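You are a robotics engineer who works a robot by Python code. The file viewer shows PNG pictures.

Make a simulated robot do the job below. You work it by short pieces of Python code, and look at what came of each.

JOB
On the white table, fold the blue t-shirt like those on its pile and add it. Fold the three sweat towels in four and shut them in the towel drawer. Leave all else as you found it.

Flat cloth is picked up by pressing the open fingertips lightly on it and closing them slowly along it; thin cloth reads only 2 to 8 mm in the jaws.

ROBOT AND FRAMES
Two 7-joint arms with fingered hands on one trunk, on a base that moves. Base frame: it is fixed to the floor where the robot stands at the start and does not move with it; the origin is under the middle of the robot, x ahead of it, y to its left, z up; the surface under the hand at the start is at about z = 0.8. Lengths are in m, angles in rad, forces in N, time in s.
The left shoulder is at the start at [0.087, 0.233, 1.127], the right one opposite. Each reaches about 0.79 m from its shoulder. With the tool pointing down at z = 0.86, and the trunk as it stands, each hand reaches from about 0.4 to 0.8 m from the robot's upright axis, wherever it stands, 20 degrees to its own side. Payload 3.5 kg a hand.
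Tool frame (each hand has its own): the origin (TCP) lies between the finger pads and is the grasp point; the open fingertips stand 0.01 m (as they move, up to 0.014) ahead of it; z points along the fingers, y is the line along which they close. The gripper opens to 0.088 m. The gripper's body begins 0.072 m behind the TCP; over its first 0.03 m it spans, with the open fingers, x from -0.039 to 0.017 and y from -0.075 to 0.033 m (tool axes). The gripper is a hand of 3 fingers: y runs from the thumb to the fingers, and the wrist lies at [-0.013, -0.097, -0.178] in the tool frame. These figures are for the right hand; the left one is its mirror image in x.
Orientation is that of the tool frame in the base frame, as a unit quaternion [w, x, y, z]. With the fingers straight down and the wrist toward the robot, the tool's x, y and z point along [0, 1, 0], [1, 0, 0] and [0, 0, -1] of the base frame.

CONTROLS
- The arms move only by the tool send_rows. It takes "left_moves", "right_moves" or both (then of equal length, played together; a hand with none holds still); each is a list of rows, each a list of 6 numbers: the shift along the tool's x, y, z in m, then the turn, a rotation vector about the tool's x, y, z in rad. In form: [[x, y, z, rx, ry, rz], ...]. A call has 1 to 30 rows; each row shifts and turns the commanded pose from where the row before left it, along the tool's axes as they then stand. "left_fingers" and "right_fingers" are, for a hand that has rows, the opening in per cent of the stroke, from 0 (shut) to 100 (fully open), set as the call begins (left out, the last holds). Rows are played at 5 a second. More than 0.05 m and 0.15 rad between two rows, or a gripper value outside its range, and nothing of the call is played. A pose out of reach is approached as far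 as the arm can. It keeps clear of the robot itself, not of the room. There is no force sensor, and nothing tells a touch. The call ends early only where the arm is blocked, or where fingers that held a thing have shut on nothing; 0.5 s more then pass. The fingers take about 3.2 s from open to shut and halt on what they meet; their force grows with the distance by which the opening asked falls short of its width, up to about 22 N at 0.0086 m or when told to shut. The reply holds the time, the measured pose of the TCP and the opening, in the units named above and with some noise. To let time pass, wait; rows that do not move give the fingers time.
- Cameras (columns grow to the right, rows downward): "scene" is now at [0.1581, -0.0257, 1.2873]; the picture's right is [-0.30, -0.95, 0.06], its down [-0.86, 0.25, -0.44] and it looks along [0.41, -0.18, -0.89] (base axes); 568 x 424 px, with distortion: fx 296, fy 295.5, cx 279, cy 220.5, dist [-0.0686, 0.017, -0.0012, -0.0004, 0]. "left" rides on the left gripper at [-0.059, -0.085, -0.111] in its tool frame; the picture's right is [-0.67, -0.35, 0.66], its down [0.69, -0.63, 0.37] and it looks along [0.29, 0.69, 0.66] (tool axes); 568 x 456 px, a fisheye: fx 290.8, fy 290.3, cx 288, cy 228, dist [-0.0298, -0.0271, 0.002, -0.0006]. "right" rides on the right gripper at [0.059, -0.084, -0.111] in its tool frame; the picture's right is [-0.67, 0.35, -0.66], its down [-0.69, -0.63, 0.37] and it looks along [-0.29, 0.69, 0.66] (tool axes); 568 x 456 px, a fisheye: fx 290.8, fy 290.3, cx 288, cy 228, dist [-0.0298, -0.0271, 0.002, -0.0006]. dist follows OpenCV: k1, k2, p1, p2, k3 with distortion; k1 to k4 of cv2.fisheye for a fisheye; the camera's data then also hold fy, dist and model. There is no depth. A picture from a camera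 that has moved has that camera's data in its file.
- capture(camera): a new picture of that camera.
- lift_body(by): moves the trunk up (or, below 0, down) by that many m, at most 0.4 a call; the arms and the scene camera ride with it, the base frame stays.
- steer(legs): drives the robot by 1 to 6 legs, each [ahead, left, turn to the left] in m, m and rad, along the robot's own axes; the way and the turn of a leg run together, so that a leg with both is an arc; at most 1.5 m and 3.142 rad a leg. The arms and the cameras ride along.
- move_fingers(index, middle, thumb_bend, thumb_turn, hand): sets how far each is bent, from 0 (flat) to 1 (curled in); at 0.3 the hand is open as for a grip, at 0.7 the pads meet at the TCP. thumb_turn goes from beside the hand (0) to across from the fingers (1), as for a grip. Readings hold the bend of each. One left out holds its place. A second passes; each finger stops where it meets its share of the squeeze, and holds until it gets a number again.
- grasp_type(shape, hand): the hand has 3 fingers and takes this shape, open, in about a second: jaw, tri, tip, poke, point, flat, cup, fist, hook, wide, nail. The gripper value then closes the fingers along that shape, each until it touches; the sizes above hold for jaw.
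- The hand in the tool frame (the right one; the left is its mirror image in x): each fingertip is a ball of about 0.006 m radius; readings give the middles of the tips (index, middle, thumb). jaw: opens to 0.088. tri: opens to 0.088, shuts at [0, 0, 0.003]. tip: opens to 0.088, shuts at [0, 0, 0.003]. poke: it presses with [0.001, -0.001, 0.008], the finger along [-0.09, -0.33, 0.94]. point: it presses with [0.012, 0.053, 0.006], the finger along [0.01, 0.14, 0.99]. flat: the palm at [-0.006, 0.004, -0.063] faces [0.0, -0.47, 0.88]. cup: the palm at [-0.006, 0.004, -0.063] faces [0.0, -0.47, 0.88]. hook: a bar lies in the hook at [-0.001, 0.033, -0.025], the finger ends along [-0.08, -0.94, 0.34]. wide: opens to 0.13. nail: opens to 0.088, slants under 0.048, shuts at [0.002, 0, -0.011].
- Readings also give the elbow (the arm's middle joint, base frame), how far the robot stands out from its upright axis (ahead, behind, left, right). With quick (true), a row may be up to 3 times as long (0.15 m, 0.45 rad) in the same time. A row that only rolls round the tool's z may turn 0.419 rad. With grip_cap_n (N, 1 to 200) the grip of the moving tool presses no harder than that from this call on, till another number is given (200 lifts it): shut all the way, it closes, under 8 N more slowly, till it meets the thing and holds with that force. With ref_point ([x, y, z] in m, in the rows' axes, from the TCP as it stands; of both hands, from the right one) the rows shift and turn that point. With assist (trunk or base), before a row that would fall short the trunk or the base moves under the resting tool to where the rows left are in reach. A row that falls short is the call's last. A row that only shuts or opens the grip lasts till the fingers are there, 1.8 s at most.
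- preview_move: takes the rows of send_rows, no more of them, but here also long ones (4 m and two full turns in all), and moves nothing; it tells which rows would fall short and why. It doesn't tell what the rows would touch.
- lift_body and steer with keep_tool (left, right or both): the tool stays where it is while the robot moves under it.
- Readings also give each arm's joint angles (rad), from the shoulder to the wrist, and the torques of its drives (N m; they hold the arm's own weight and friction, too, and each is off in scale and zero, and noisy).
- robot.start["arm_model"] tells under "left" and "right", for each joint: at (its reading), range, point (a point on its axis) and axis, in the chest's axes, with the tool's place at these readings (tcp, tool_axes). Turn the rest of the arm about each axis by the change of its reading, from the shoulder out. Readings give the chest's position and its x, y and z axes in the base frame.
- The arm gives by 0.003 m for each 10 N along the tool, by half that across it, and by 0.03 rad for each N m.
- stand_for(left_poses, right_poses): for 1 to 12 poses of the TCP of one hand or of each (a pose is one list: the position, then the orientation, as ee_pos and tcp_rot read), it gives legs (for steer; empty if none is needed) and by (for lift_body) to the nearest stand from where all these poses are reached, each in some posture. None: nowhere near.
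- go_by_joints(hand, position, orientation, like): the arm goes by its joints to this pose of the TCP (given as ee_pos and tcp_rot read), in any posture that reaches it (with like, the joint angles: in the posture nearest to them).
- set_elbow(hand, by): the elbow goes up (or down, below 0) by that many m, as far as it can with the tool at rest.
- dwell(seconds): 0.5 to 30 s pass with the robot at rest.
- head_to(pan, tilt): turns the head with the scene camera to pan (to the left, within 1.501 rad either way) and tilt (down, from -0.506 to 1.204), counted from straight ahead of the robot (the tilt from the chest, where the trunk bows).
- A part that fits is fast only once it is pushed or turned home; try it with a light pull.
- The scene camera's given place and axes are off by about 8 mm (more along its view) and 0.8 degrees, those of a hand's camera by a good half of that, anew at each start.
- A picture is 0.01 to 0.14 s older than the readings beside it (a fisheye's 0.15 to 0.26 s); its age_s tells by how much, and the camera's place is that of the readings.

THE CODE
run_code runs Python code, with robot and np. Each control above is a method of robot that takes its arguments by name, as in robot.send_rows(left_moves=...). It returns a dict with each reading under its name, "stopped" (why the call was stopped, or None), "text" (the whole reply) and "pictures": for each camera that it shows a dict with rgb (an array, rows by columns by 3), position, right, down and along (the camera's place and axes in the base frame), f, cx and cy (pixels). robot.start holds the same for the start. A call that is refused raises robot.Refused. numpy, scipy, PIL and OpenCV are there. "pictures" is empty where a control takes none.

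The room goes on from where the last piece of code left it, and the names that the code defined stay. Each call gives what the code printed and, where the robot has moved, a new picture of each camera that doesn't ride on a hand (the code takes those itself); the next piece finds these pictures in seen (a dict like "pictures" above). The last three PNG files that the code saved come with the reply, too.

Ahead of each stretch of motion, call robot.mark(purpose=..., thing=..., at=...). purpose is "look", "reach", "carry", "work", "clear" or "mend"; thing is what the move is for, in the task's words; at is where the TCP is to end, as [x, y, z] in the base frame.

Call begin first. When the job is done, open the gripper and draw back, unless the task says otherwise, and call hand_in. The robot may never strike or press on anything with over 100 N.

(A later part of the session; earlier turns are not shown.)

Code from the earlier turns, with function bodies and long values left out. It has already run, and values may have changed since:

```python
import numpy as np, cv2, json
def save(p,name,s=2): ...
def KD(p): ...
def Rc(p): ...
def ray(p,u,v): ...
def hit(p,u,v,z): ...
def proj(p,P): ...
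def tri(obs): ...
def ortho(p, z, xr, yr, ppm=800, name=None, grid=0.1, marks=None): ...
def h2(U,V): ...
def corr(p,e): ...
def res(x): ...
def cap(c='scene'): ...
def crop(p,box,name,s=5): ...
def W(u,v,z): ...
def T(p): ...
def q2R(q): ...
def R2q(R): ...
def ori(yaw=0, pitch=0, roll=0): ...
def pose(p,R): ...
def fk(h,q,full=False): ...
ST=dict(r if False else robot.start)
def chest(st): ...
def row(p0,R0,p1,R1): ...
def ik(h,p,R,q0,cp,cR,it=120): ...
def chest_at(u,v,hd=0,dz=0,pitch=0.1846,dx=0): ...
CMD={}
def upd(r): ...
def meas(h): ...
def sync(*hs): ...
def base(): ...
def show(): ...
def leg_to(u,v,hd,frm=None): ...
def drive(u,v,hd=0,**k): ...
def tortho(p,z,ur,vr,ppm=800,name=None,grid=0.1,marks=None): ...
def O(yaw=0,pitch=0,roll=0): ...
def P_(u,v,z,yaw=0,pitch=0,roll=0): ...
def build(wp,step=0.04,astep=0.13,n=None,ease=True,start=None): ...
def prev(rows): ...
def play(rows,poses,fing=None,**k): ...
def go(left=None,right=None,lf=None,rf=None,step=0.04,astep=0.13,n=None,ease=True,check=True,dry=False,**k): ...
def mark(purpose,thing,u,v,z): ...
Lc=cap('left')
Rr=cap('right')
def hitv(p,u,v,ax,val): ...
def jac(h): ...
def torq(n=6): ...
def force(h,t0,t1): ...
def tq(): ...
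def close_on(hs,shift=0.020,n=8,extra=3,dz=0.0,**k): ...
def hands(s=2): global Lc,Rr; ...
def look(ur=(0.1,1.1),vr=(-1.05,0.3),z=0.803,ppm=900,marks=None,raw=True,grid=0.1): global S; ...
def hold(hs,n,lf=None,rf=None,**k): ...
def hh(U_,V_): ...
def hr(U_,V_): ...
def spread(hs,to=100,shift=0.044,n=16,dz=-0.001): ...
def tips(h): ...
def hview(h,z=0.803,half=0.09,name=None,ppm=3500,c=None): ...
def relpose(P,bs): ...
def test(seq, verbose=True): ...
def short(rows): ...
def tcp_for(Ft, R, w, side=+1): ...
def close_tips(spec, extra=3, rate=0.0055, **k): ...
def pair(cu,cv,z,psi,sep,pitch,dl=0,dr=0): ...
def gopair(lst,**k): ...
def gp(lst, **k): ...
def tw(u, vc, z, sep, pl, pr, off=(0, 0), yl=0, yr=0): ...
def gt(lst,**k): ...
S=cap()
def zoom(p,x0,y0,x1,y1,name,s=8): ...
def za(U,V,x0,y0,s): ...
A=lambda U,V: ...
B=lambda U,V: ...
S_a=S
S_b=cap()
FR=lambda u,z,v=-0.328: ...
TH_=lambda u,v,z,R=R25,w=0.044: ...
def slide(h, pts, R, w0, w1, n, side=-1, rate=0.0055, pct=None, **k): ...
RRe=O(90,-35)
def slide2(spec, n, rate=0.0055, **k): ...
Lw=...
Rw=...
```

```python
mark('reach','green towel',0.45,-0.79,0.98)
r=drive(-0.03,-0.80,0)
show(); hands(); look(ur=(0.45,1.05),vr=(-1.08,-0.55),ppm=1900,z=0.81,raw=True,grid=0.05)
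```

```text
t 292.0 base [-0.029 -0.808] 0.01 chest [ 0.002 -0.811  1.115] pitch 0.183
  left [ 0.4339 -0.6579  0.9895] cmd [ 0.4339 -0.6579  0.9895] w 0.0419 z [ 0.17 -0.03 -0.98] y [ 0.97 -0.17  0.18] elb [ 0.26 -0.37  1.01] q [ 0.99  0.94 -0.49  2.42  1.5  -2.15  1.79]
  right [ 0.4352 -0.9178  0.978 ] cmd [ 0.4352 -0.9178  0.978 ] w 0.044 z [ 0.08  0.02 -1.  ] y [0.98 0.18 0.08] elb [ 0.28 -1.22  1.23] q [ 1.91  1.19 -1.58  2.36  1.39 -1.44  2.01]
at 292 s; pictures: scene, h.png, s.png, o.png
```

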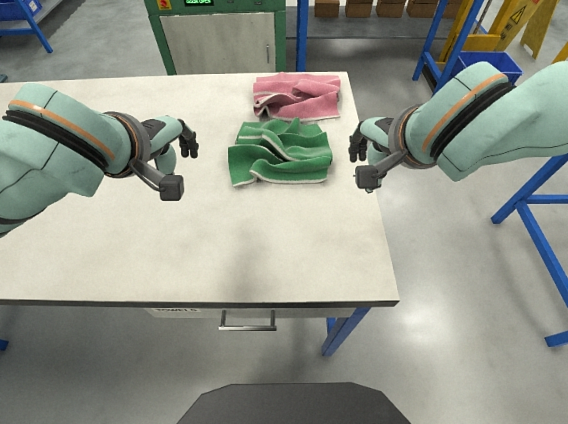

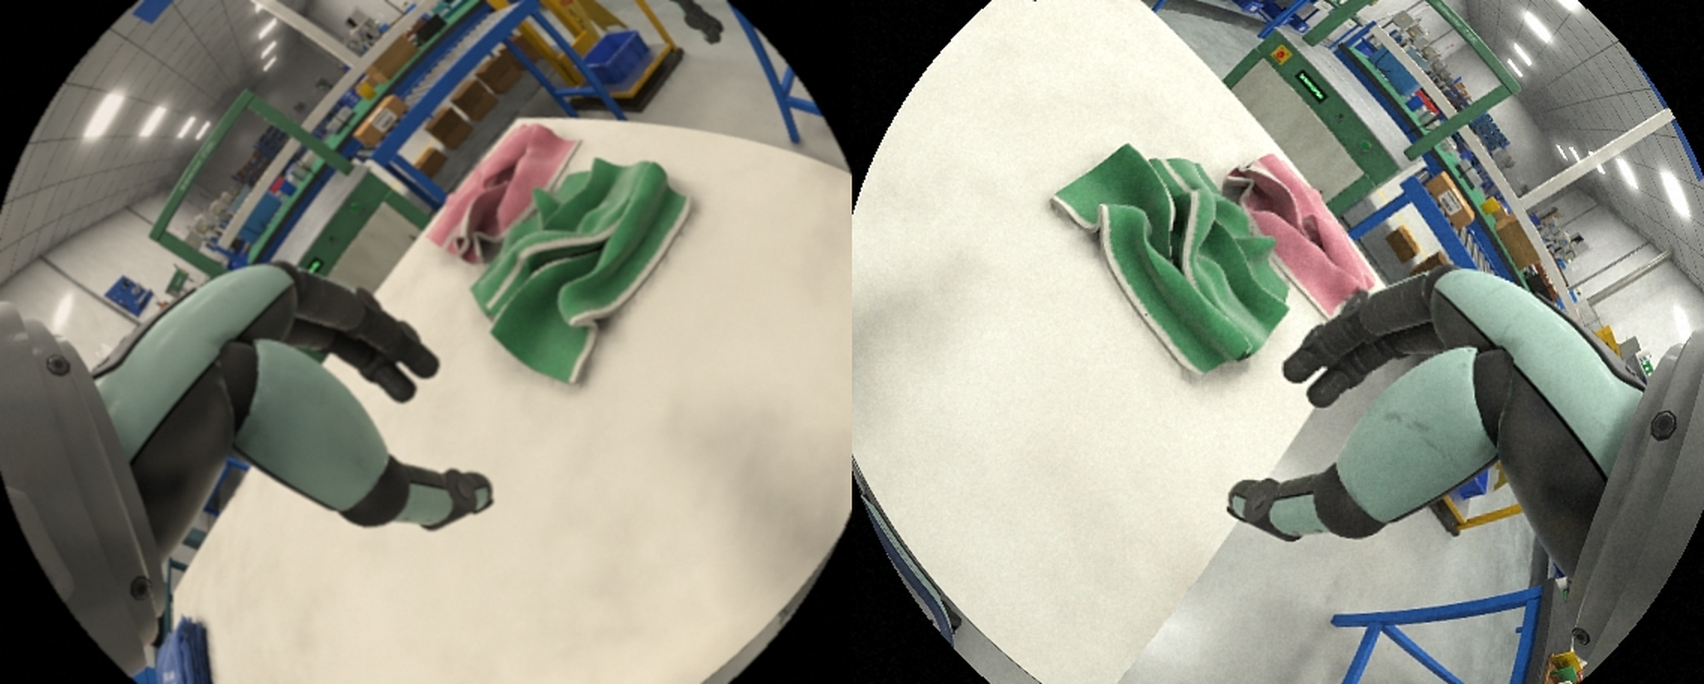

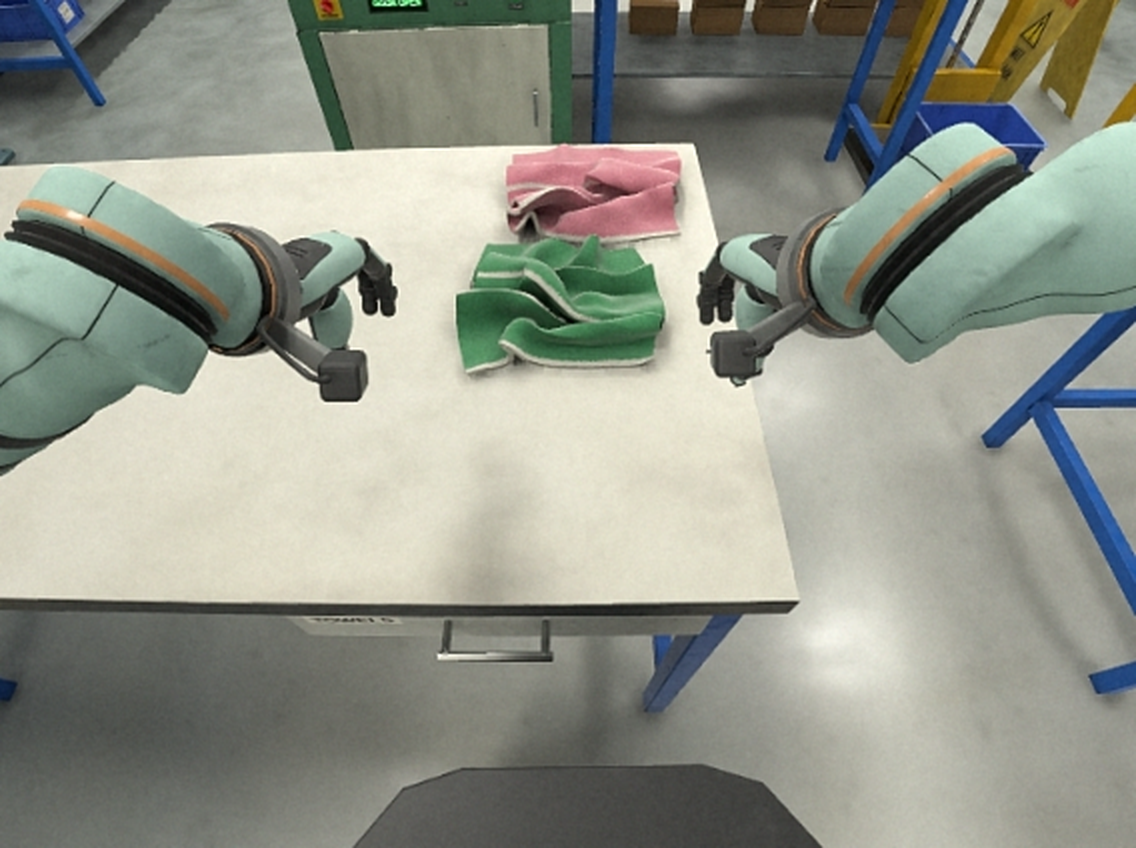

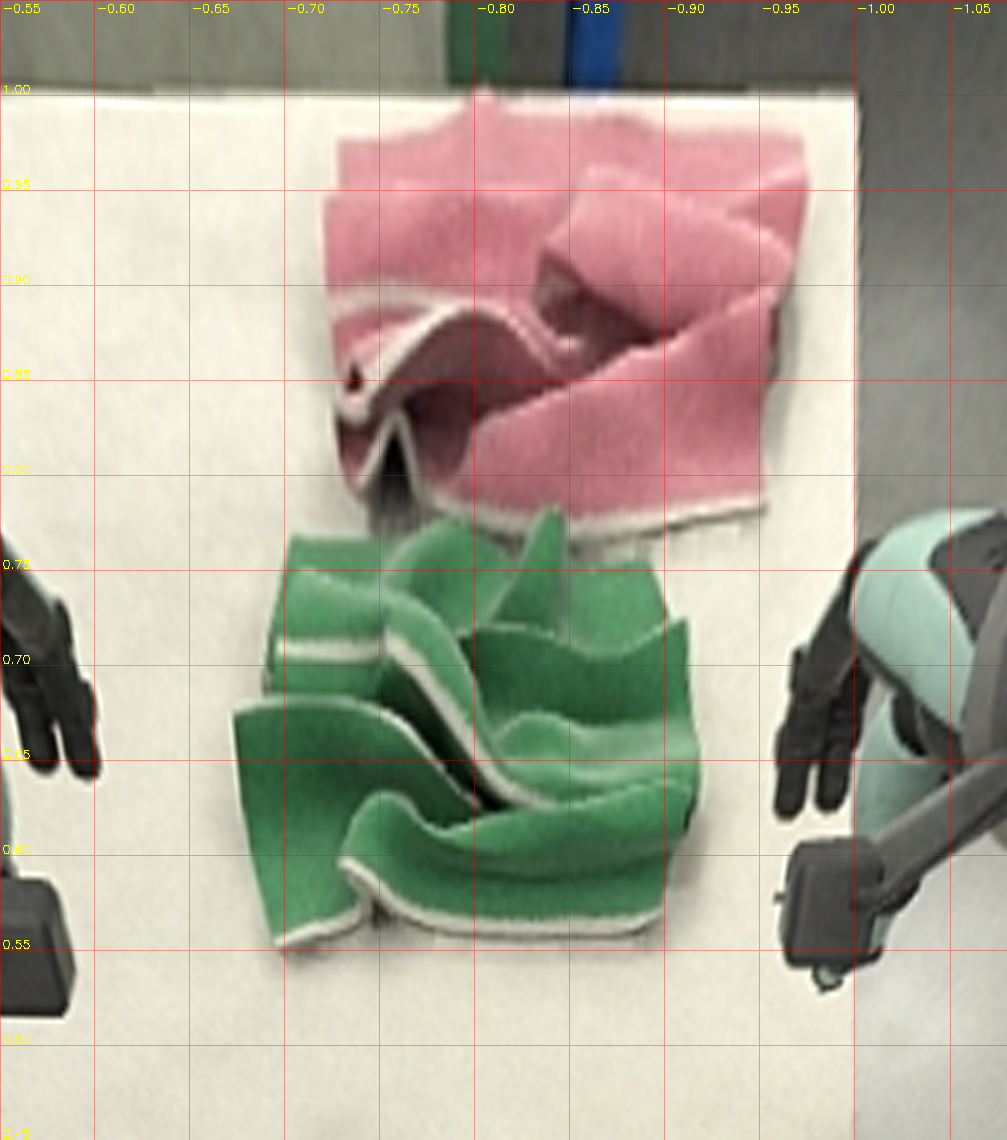

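```python
S_c=S
for n,a,b,c in [('barL',(986,551),(1003,695),(437,657)),('barR',(1086,548),(1119,690),(553,657))]:
    X,e=tri([(S_a,*h2(*a)),(S_b,*h2(*b)),(S_c,*h2(*c))]); print(n,T(X).round(4),np.round(e,4))
crop(Lc,(300,90,480,270),'a.png',6); crop(Rr,(120,80,310,270),'b.png',6); crop(S,(220,110,345,200),'c.png',9)
```

```text
barL [ 0.2778 -0.671   0.6956] [0.0012 0.0022 0.0018]
barR [ 0.2766 -0.787   0.6995] [0.0007 0.0015 0.0019]
at 292 s; pictures: a.png, b.png, c.png
```

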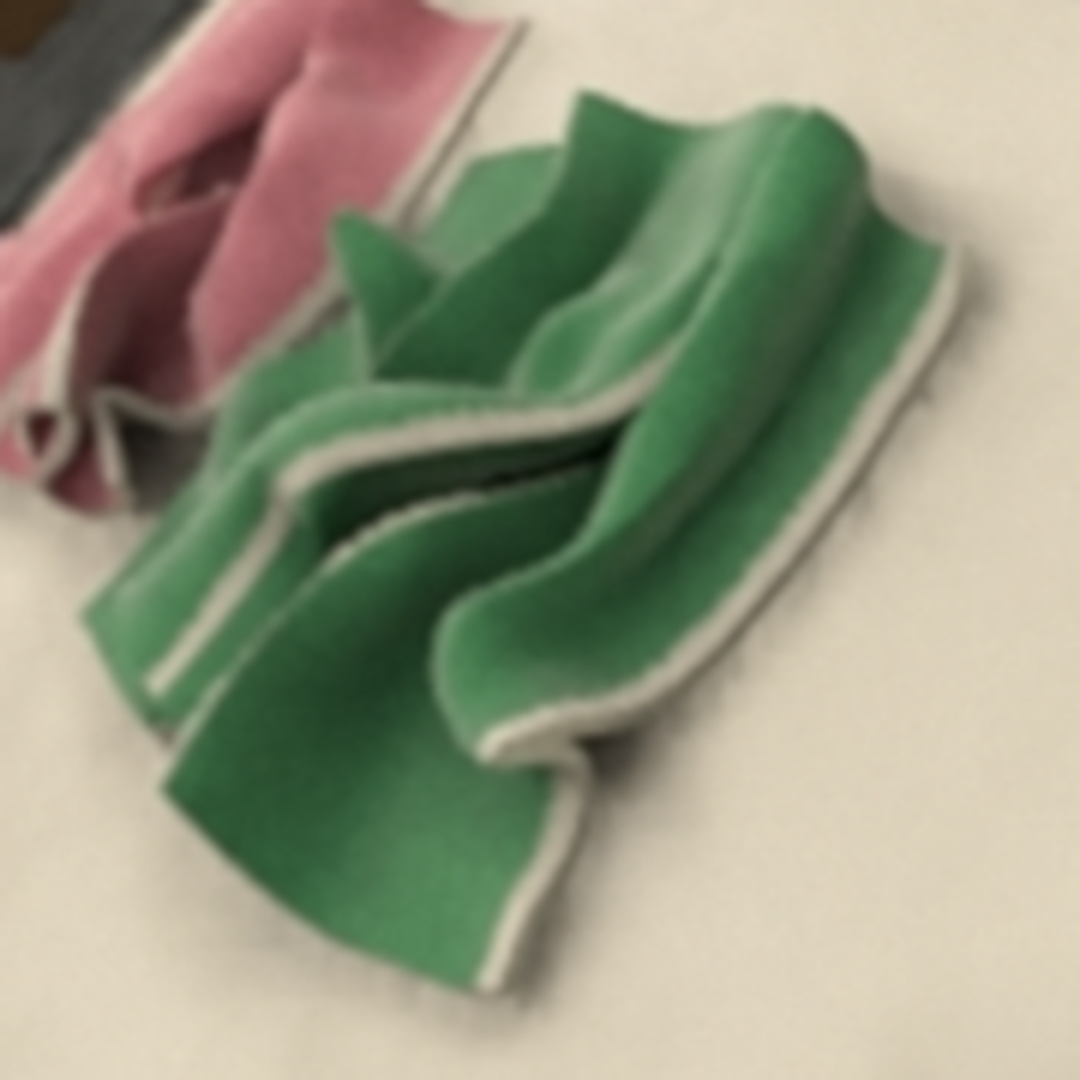

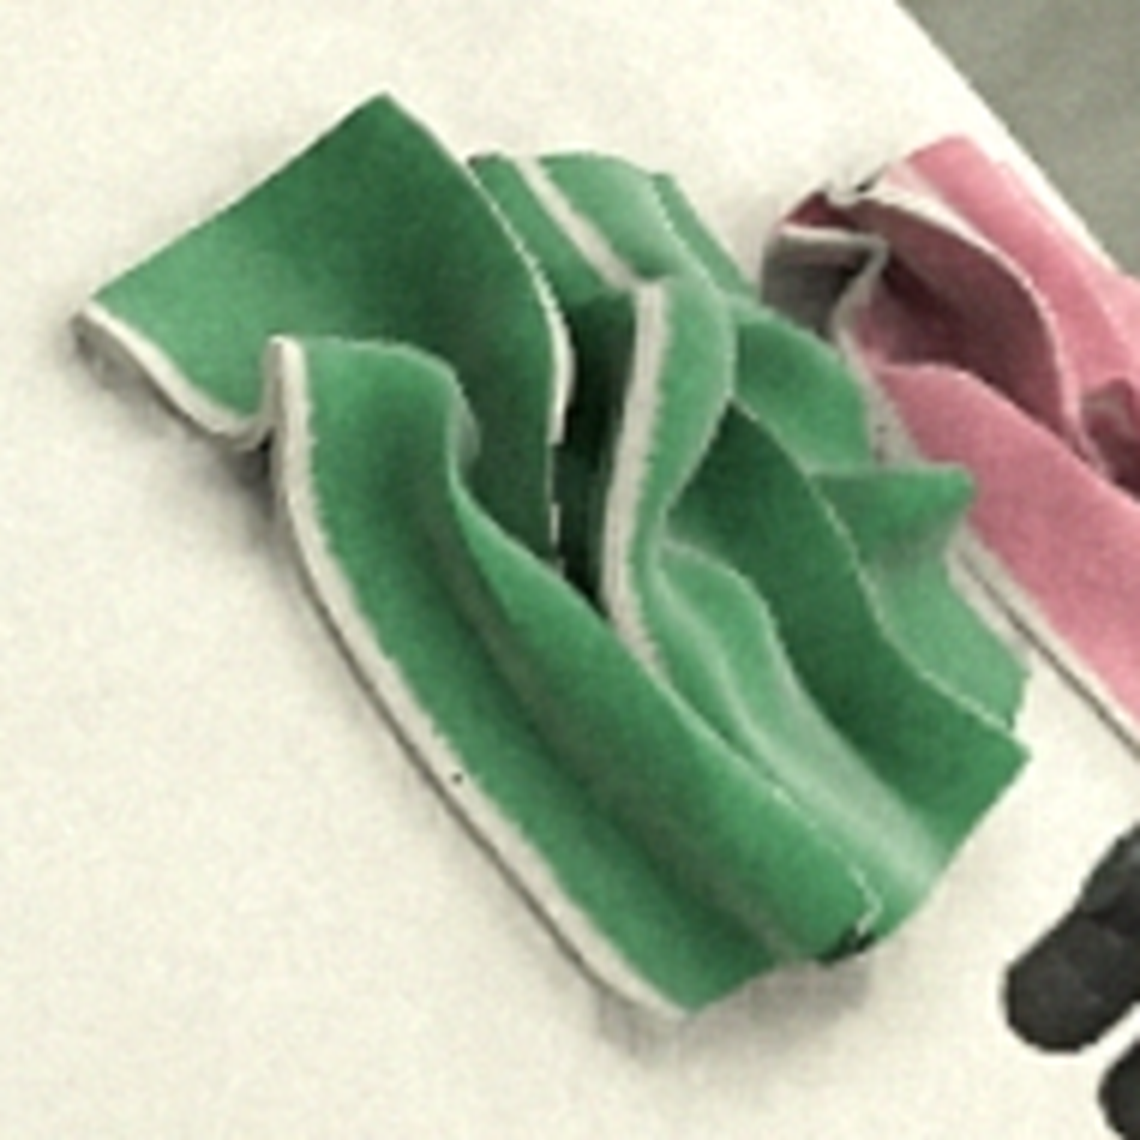

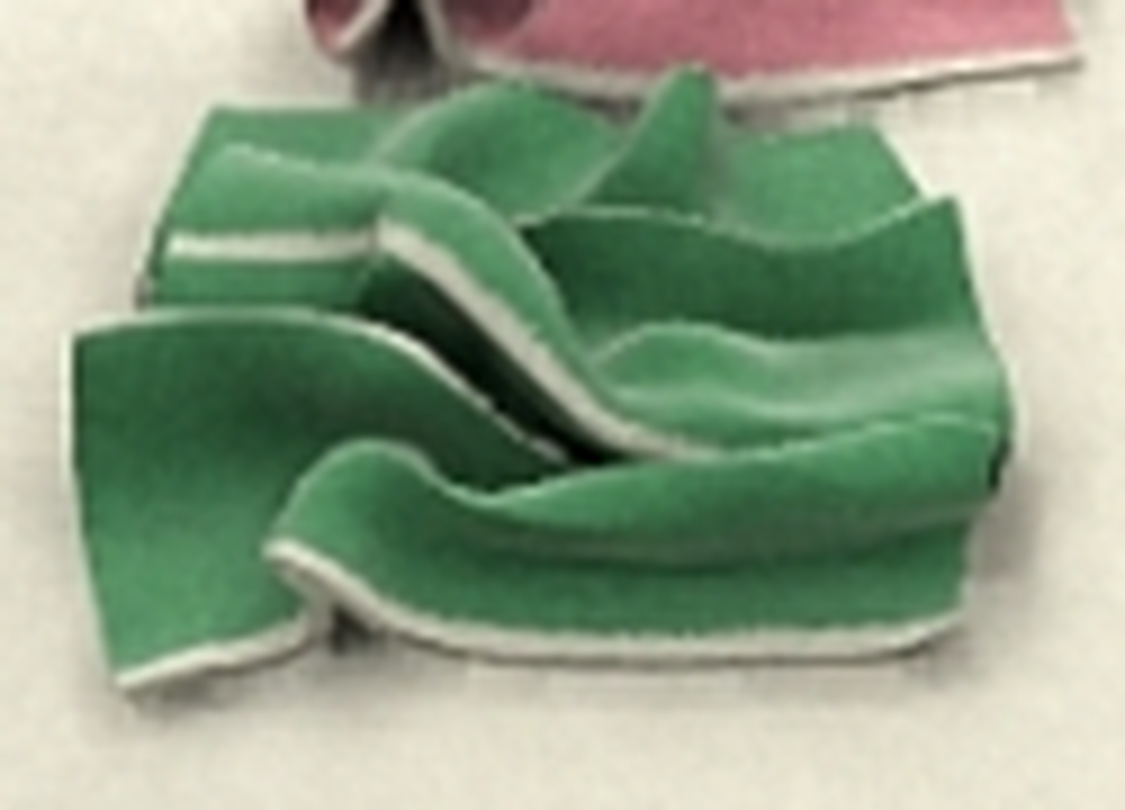

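```python
A=lambda U,V:(Lc,*za(U,V,300,90,6)); B=lambda U,V:(Rr,*za(U,V,120,80,6)); C=lambda U,V:(S,*za(U,V,220,110,9))
for n,a,b,c in [('cornerL',(490,988),(80,315),(120,686)),('pleat',(482,752),(283,342),(267,548)),('cornerR',(958,252),(682,1018),(962,618)),('ridgeL',(163,790),(385,95),(75,340)),('ridgeR',(810,110),(878,905),(995,425)),('valley',(588,765),(250,440),(315,625))]:
    X,e=tri([A(*a),B(*b),C(*c)]); print(n,T(X).round(4),np.round(e,4))
```

```text
cornerL [ 0.5585 -0.6973  0.8021] [0.0024 0.0016 0.0033]
pleat [ 0.5826 -0.7344  0.8245] [0.0022 0.0018 0.0035]
cornerR [ 0.5697 -0.9016  0.81  ] [0.0005 0.0022 0.0026]
ridgeL [ 0.6419 -0.684   0.8392] [0.0019 0.0013 0.0032]
ridgeR [ 0.6045 -0.909   0.841 ] [0.0007 0.002  0.0023]
valley [ 0.5707 -0.7465  0.8098] [0.0026 0.0023 0.0047]
at 292 s; pictures: none, as the robot has not moved
```

```python
RGL=O(-10,30); RGR=O(40,6)
mark('reach','green towel',0.575,-0.83,0.85)
r=go(left=[P_(0.50,-0.72,0.90,-10,22),tcp_for((0.540,-0.755,0.822),RGL,0.07,-1)],right=[P_(0.51,-0.915,0.915,28,6),tcp_for((0.574,-0.888,0.855),RGR,0.03,+1)],lf=80,rf=34)
show(); hands(); crop(Lc,(240,200,440,380),'a.png',5); crop(Rr,(150,220,350,400),'b.png',5)
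print(np.round(tips('left'),4),np.round(tips('right'),4))
```

```text
t 294.0 base [-0.028 -0.81 ] 0.01 chest [ 0.002 -0.807  1.115] pitch 0.184
  left [ 0.5729 -0.7582  0.8447] cmd [ 0.5735 -0.7609  0.8451] w 0.0708 z [ 0.49 -0.09 -0.87] y [ 0.85 -0.15  0.5 ] elb [ 0.26 -0.46  0.93] q [ 0.9   0.56 -0.9   1.79  0.26 -1.3   1.52]
  right [ 0.5583 -0.8987  0.8562] cmd [ 0.5578 -0.9016  0.8558] w 0.0317 z [ 0.08  0.06 -0.99] y [0.76 0.64 0.1 ] elb [ 0.32 -1.2   1.14] q [ 1.61  0.99 -1.64  1.72  1.22 -0.6   0.89]
[[ 0.6091 -0.7701  0.8618]
 [ 0.6112 -0.7553  0.8615]
 [ 0.5383 -0.7518  0.821 ]] [[ 0.5711 -0.8815  0.855 ]
 [ 0.5797 -0.8926  0.8558]
 [ 0.5405 -0.913   0.8518]]
at 294 s; pictures: scene, h.png, a.png, b.png
```

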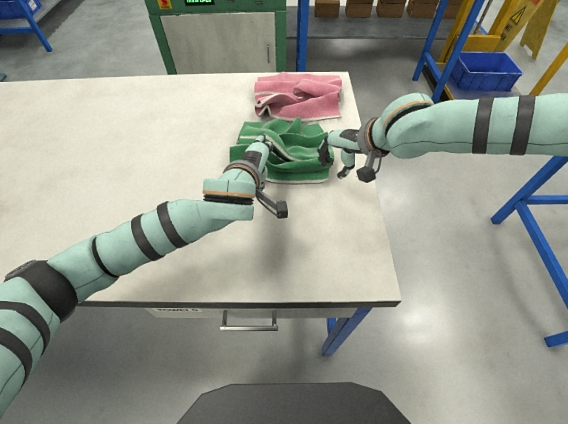

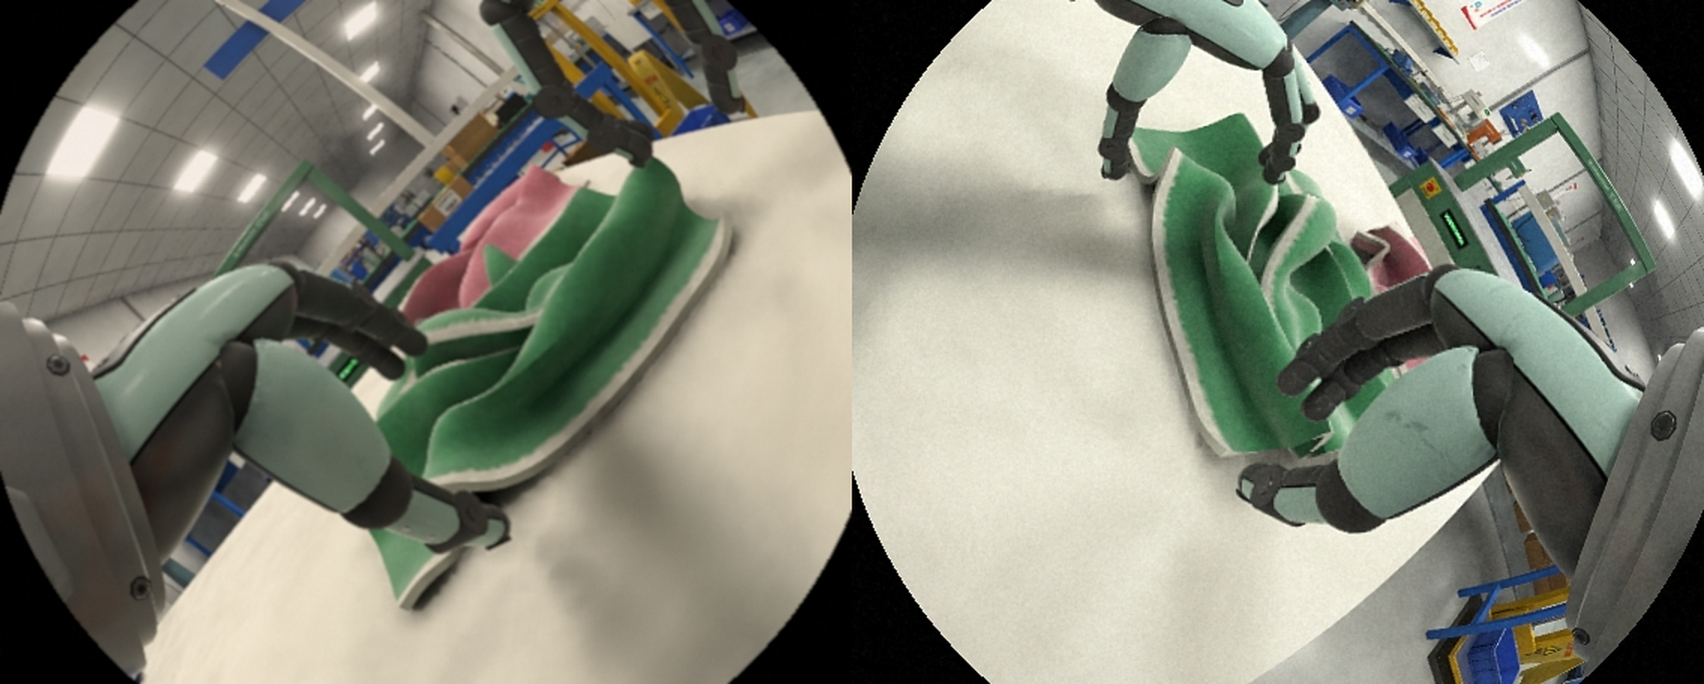

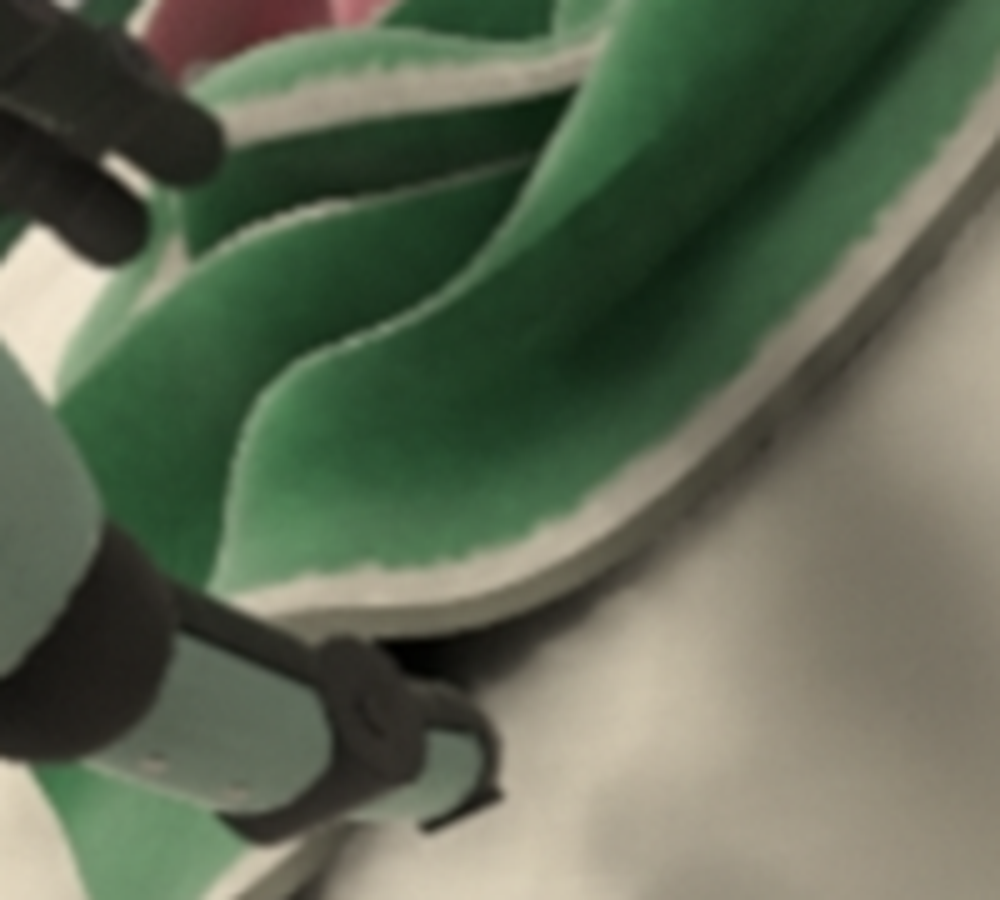

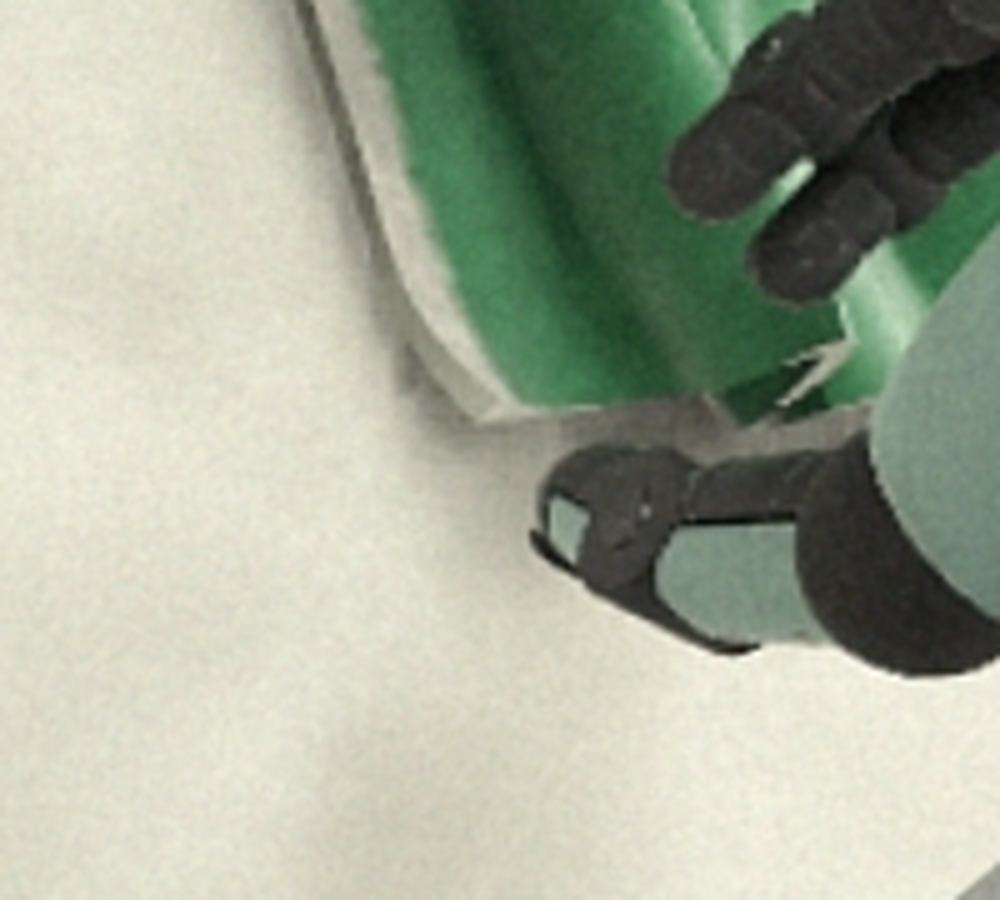

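```python
sync()
for n,a,b in [('cornerR',hh(727,219),((150+(487.5)/5-.5),(220+415.5/5-.5))),('cornerL',hh(403,605),hr(1124,133)),('pleat',hh(424,477),hr(1177,149))]:
    X,e=tri([(Lc,*a),(Rr,*b)]); print(n,T(X).round(4),np.round(e,4))
tortho(Lc,0.806,(0.52,0.66),(-0.93,-0.66),4000,'a.png',0.01,marks=tips('left'))
tortho(Rr,0.806,(0.52,0.66),(-0.95,-0.68),4000,'b.png',0.01,marks=tips('right'))
```

```text
cornerR [ 0.5697 -0.8992  0.8093] [0.0014 0.0014]
cornerL [ 0.5697 -0.6827  0.7955] [0.0016 0.0016]
pleat [ 0.5732 -0.7407  0.8348] [0.0006 0.0006]
at 294 s; pictures: a.png, b.png
```

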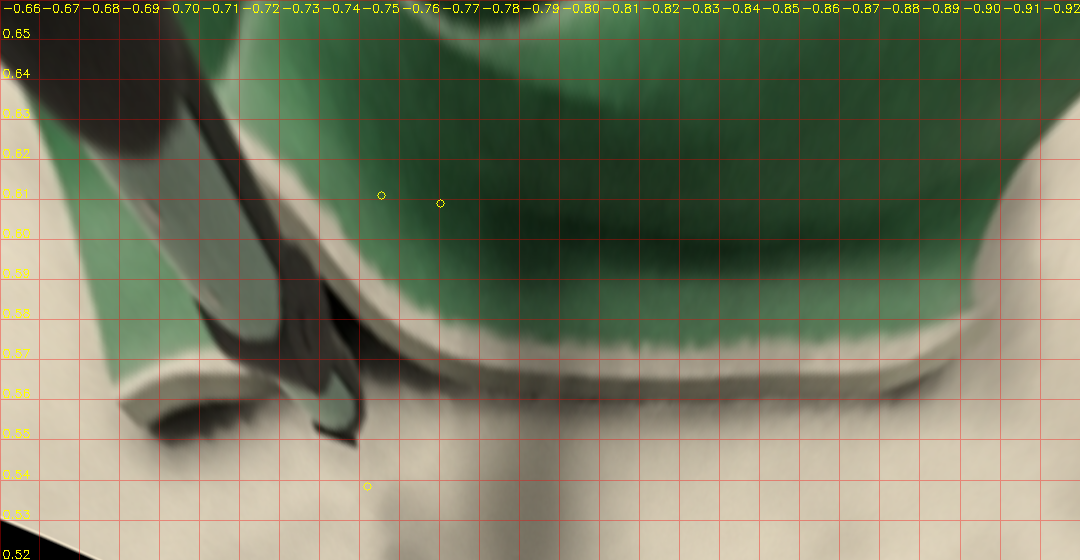

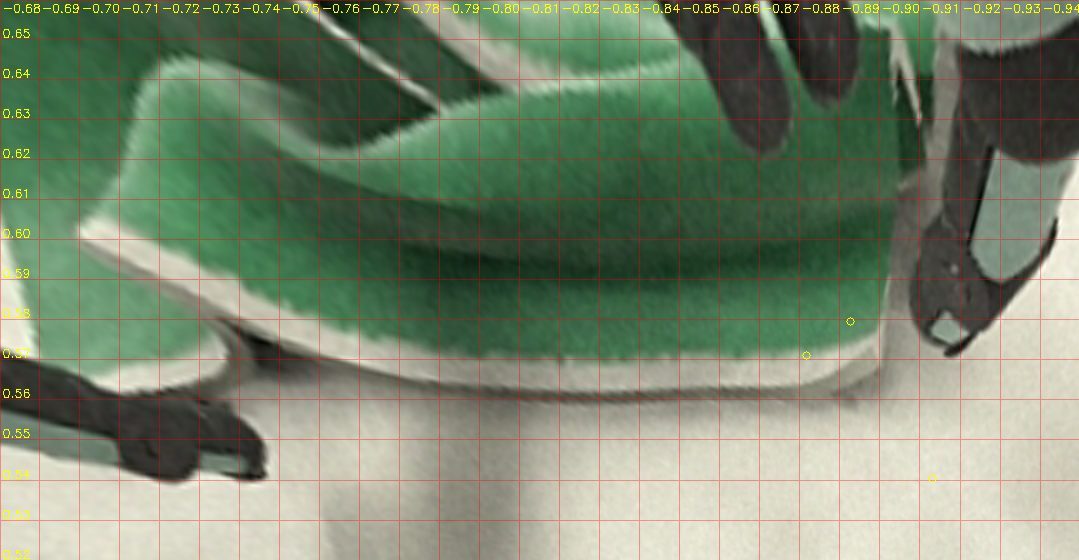

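```python
def playposes(poses,fing=None,check=True,**k):
    rows={h:[row(*a,*b) for a,b in zip([CMD[h]]+pp[:-1],pp)] for h,pp in poses.items()}
    if check:
        ok,t=prev(rows)
        if not ok: raise RuntimeError(t)
    return play(rows,poses,fing,**k)
FRp=(0.585,-0.879)
t0=tq()
r=go(left=[tcp_for((0.546,-0.752,0.812),RGL,0.07,-1),tcp_for((0.556,-0.752,0.8068),RGL,0.07,-1),tcp_for((0.582,-0.750,0.8068),RGL,0.07,-1)],
     right=[tcp_for((0.579,-0.882,0.835),O(46,5),0.0317,+1),tcp_for((0.582,-0.880,0.818),O(48,5),0.0317,+1),tcp_for((*FRp,0.8102),O(48,4.5),0.0317,+1)],n=9)
print(force('right',t0,tq()).round(1),force('left',t0,tq()).round(1))
print(np.round(tips('left'),4),np.round(tips('right'),4))
hands(); crop(Lc,(240,200,440,380),'a.png',5); crop(Rr,(190,220,350,360),'b.png',6)
```

```text
[-0.8  0.5 -0.9] [-0.9 -0.5  1.8]
[[ 0.6496 -0.7663  0.8481]
 [ 0.6533 -0.7526  0.848 ]
 [ 0.5804 -0.7497  0.8073]] [[ 0.58   -0.8771  0.8104]
 [ 0.5902 -0.8867  0.8112]
 [ 0.5543 -0.9127  0.808 ]]
at 296 s; pictures: scene, h.png, a.png, b.png
```

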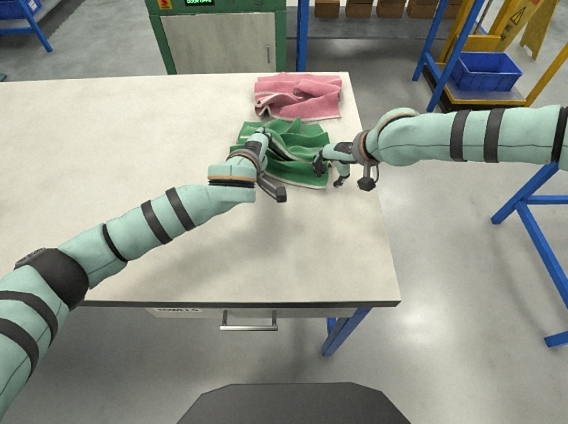

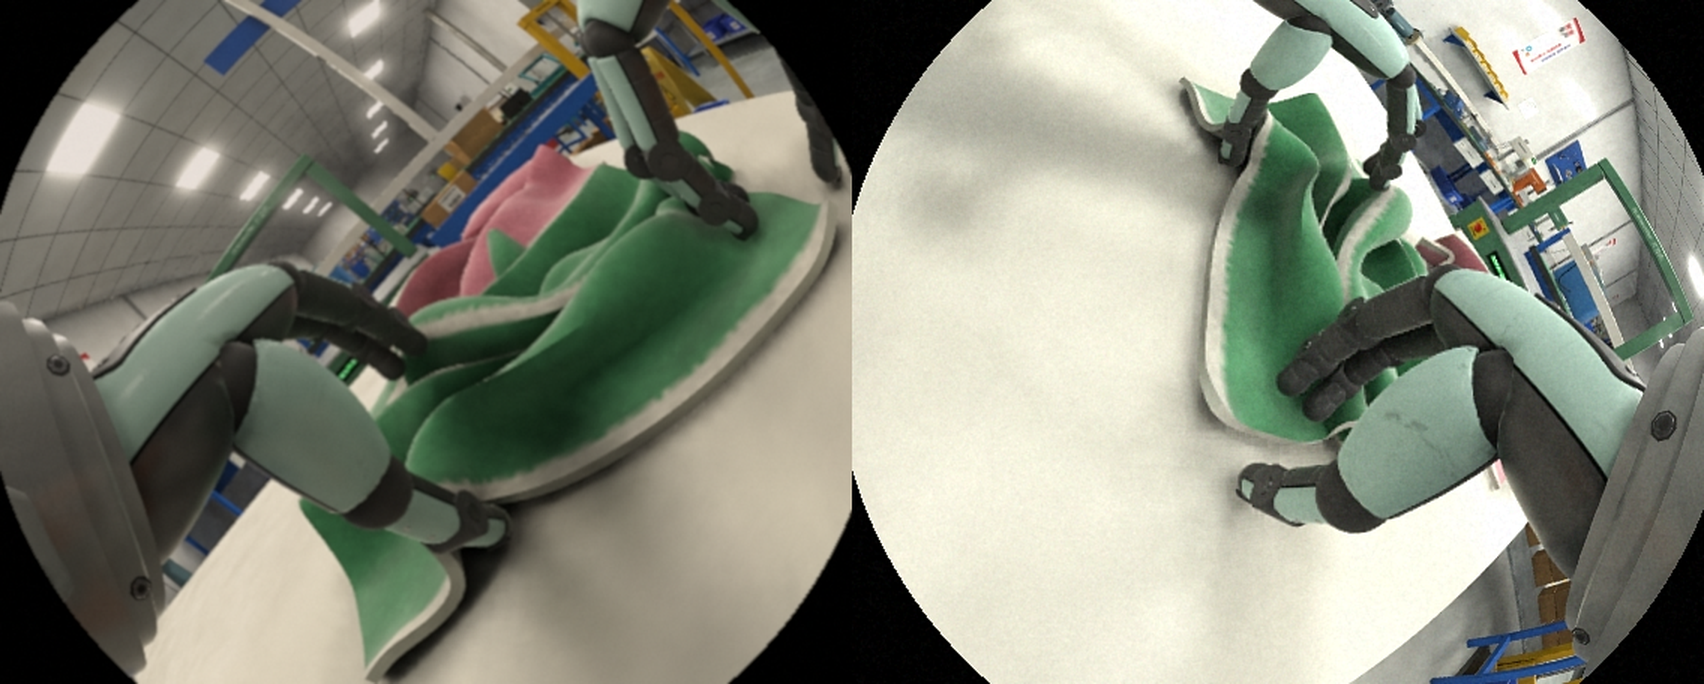

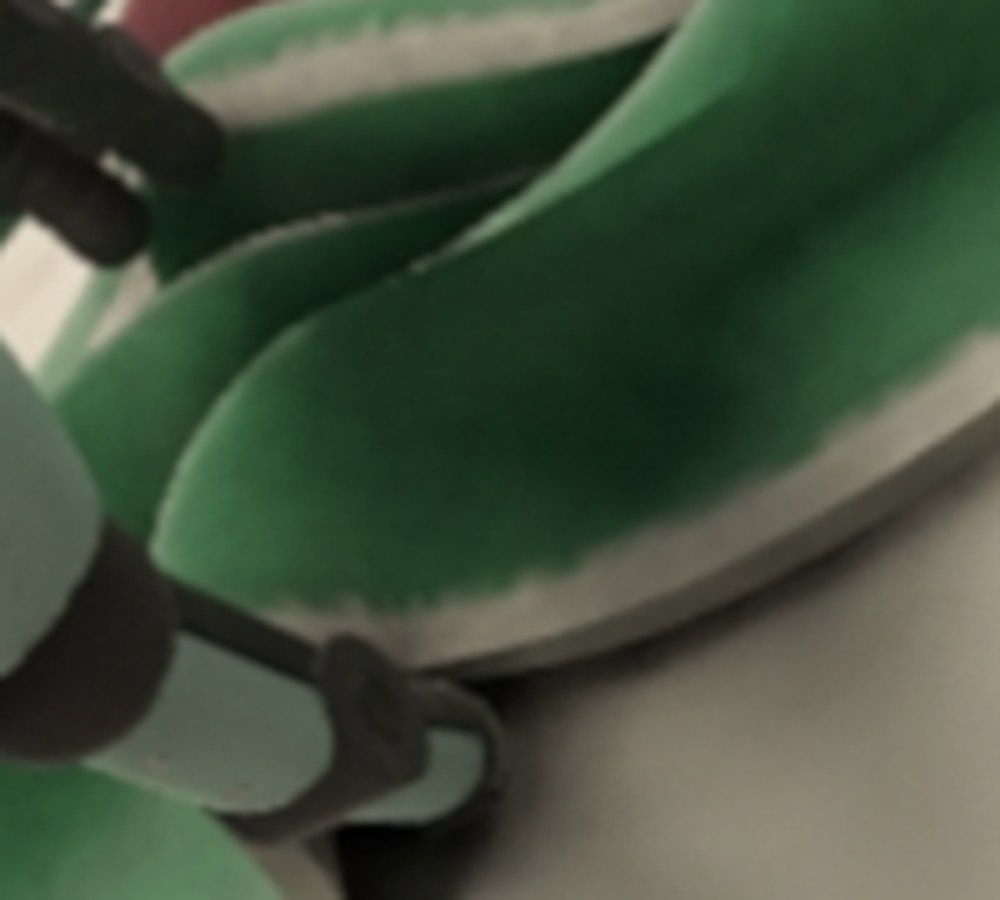

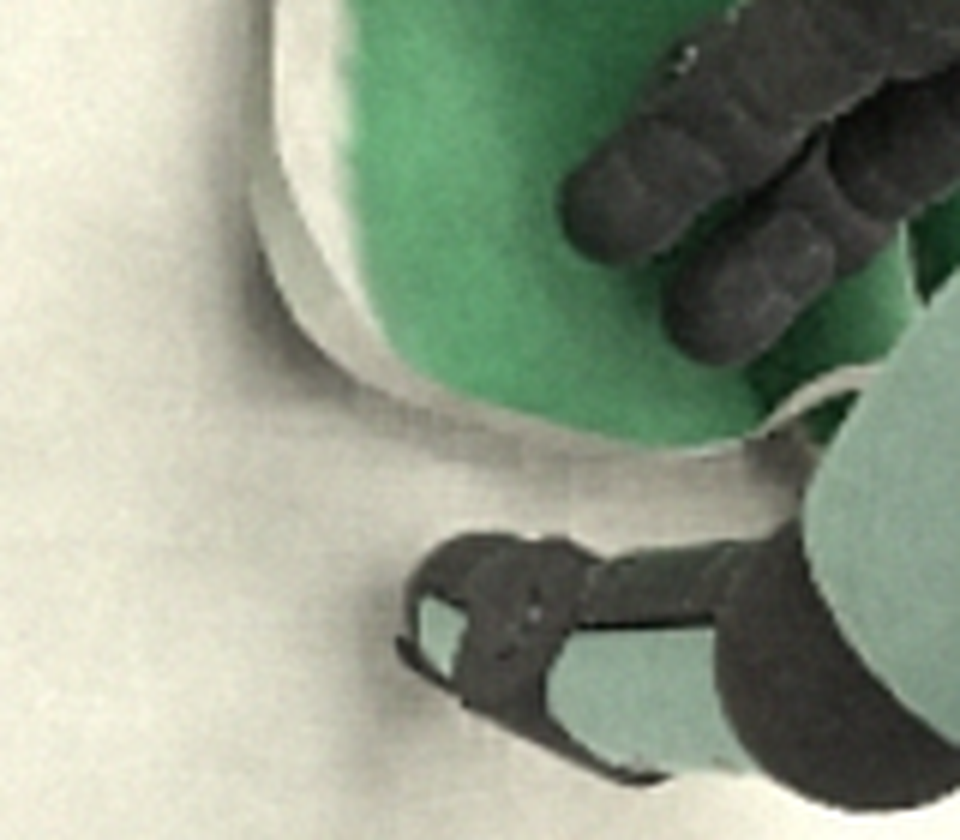

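```python
X,e=tri([(Lc,*hh(827,205)),(Rr,*za(410,385,190,220,6))]); print(T(X).round(4),np.round(e,4))
tortho(Lc,0.806,(0.52,0.66),(-0.93,-0.66),4000,'a.png',0.01,marks=tips('left'))
tortho(Rr,0.808,(0.52,0.66),(-0.95,-0.68),4000,'b.png',0.01,marks=tips('right'))
look(ur=(0.52,0.66),vr=(-0.95,-0.66),ppm=4000,z=0.808,raw=False,grid=0.01)
```

```text
[ 0.553  -0.8959  0.8072] [0.0014 0.0014]
at 296 s; pictures: a.png, b.png, o.png
```

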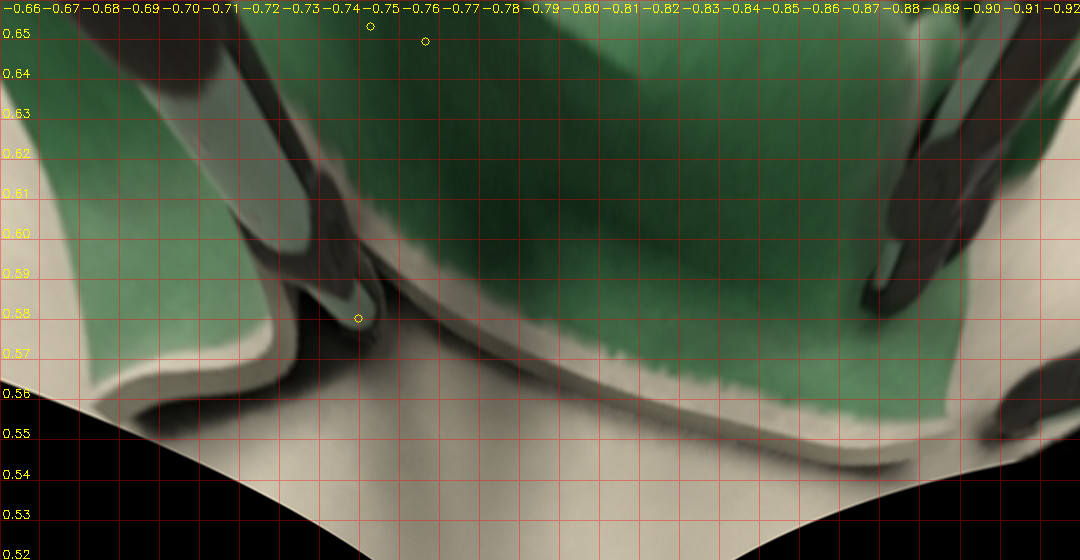

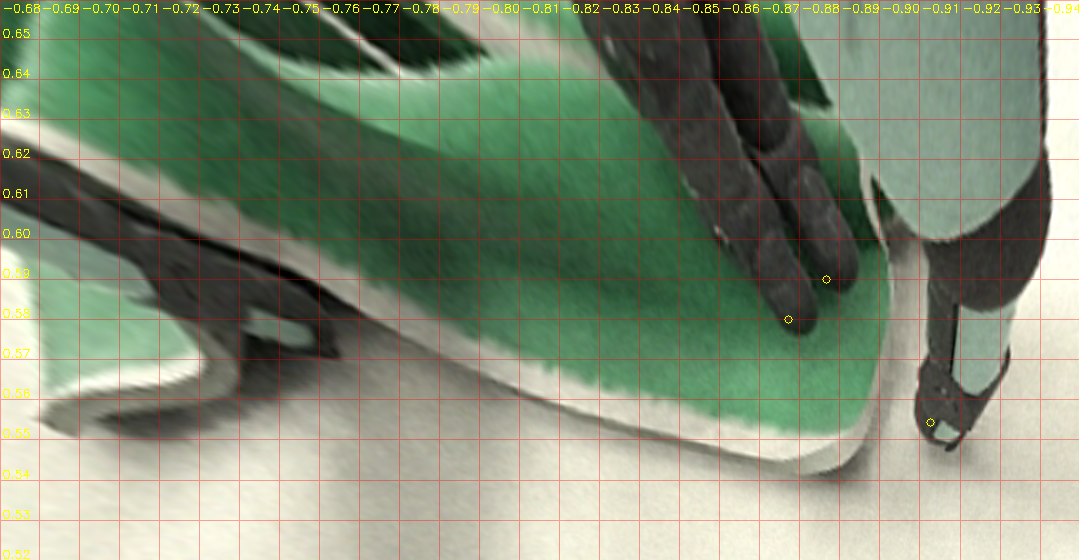

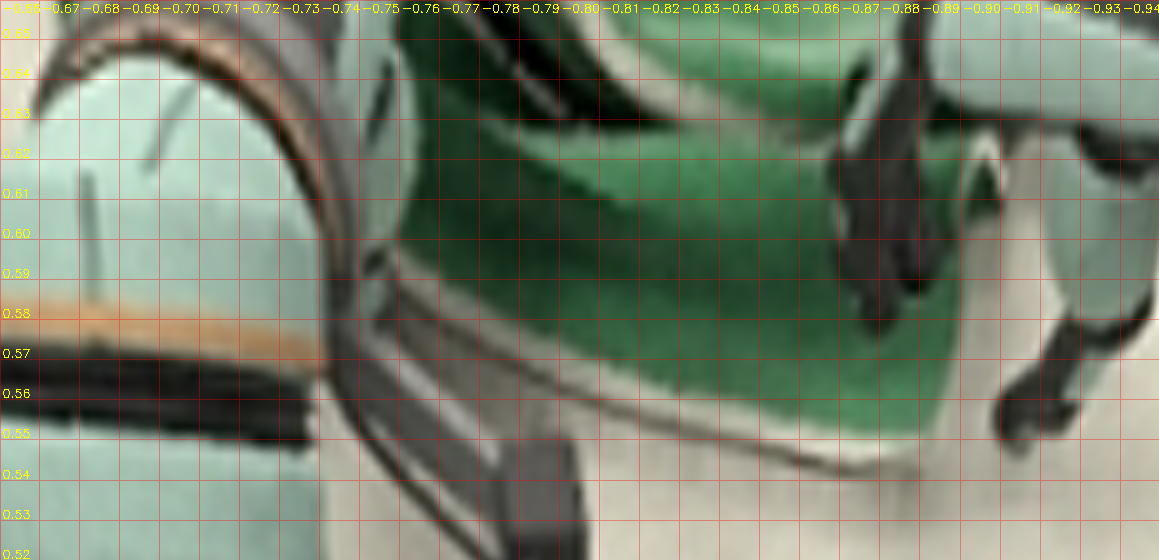

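```python
FRp=(0.567,-0.876)
r=go(right=[tcp_for((0.579,-0.879,0.817),O(48,4.5),0.0317,+1),tcp_for((0.569,-0.877,0.816),O(48,4.5),0.0317,+1),tcp_for((*FRp,0.8094),O(48,4.5),0.0317,+1)],n=5)
print(np.round(tips('right'),4))
pp=[]
for i in range(9):
    w=max(0.002,0.0317-0.0055*(i+1)); pt=np.degrees(np.arcsin(0.0036/(w+0.012))); zf=0.8094+(0.002 if i>6 else 0)
    pp.append(tcp_for((*FRp,zf),O(48,pt),w,+1))
r=playposes({'right':pp},{'right':0},grip_cap_n=12)
print(ST['right_fingertips'],np.round(tips('right'),4))
hands(); crop(Lc,(420,60,568,200),'a.png',6); crop(Rr,(190,220,350,360),'b.png',6)
```

```text
[[ 0.562  -0.8742  0.81  ]
 [ 0.5726 -0.8828  0.8095]
 [ 0.5363 -0.9099  0.8076]]
[[0.005, -0.0007, 0.0023], [-0.0107, 0.0025, 0.0037], [-0.0017, -0.0003, 0.0021]] [[ 0.5576 -0.8783  0.8106]
 [ 0.5717 -0.8862  0.8101]
 [ 0.5629 -0.8825  0.8109]]
at 300 s; pictures: scene, h.png, a.png, b.png
```

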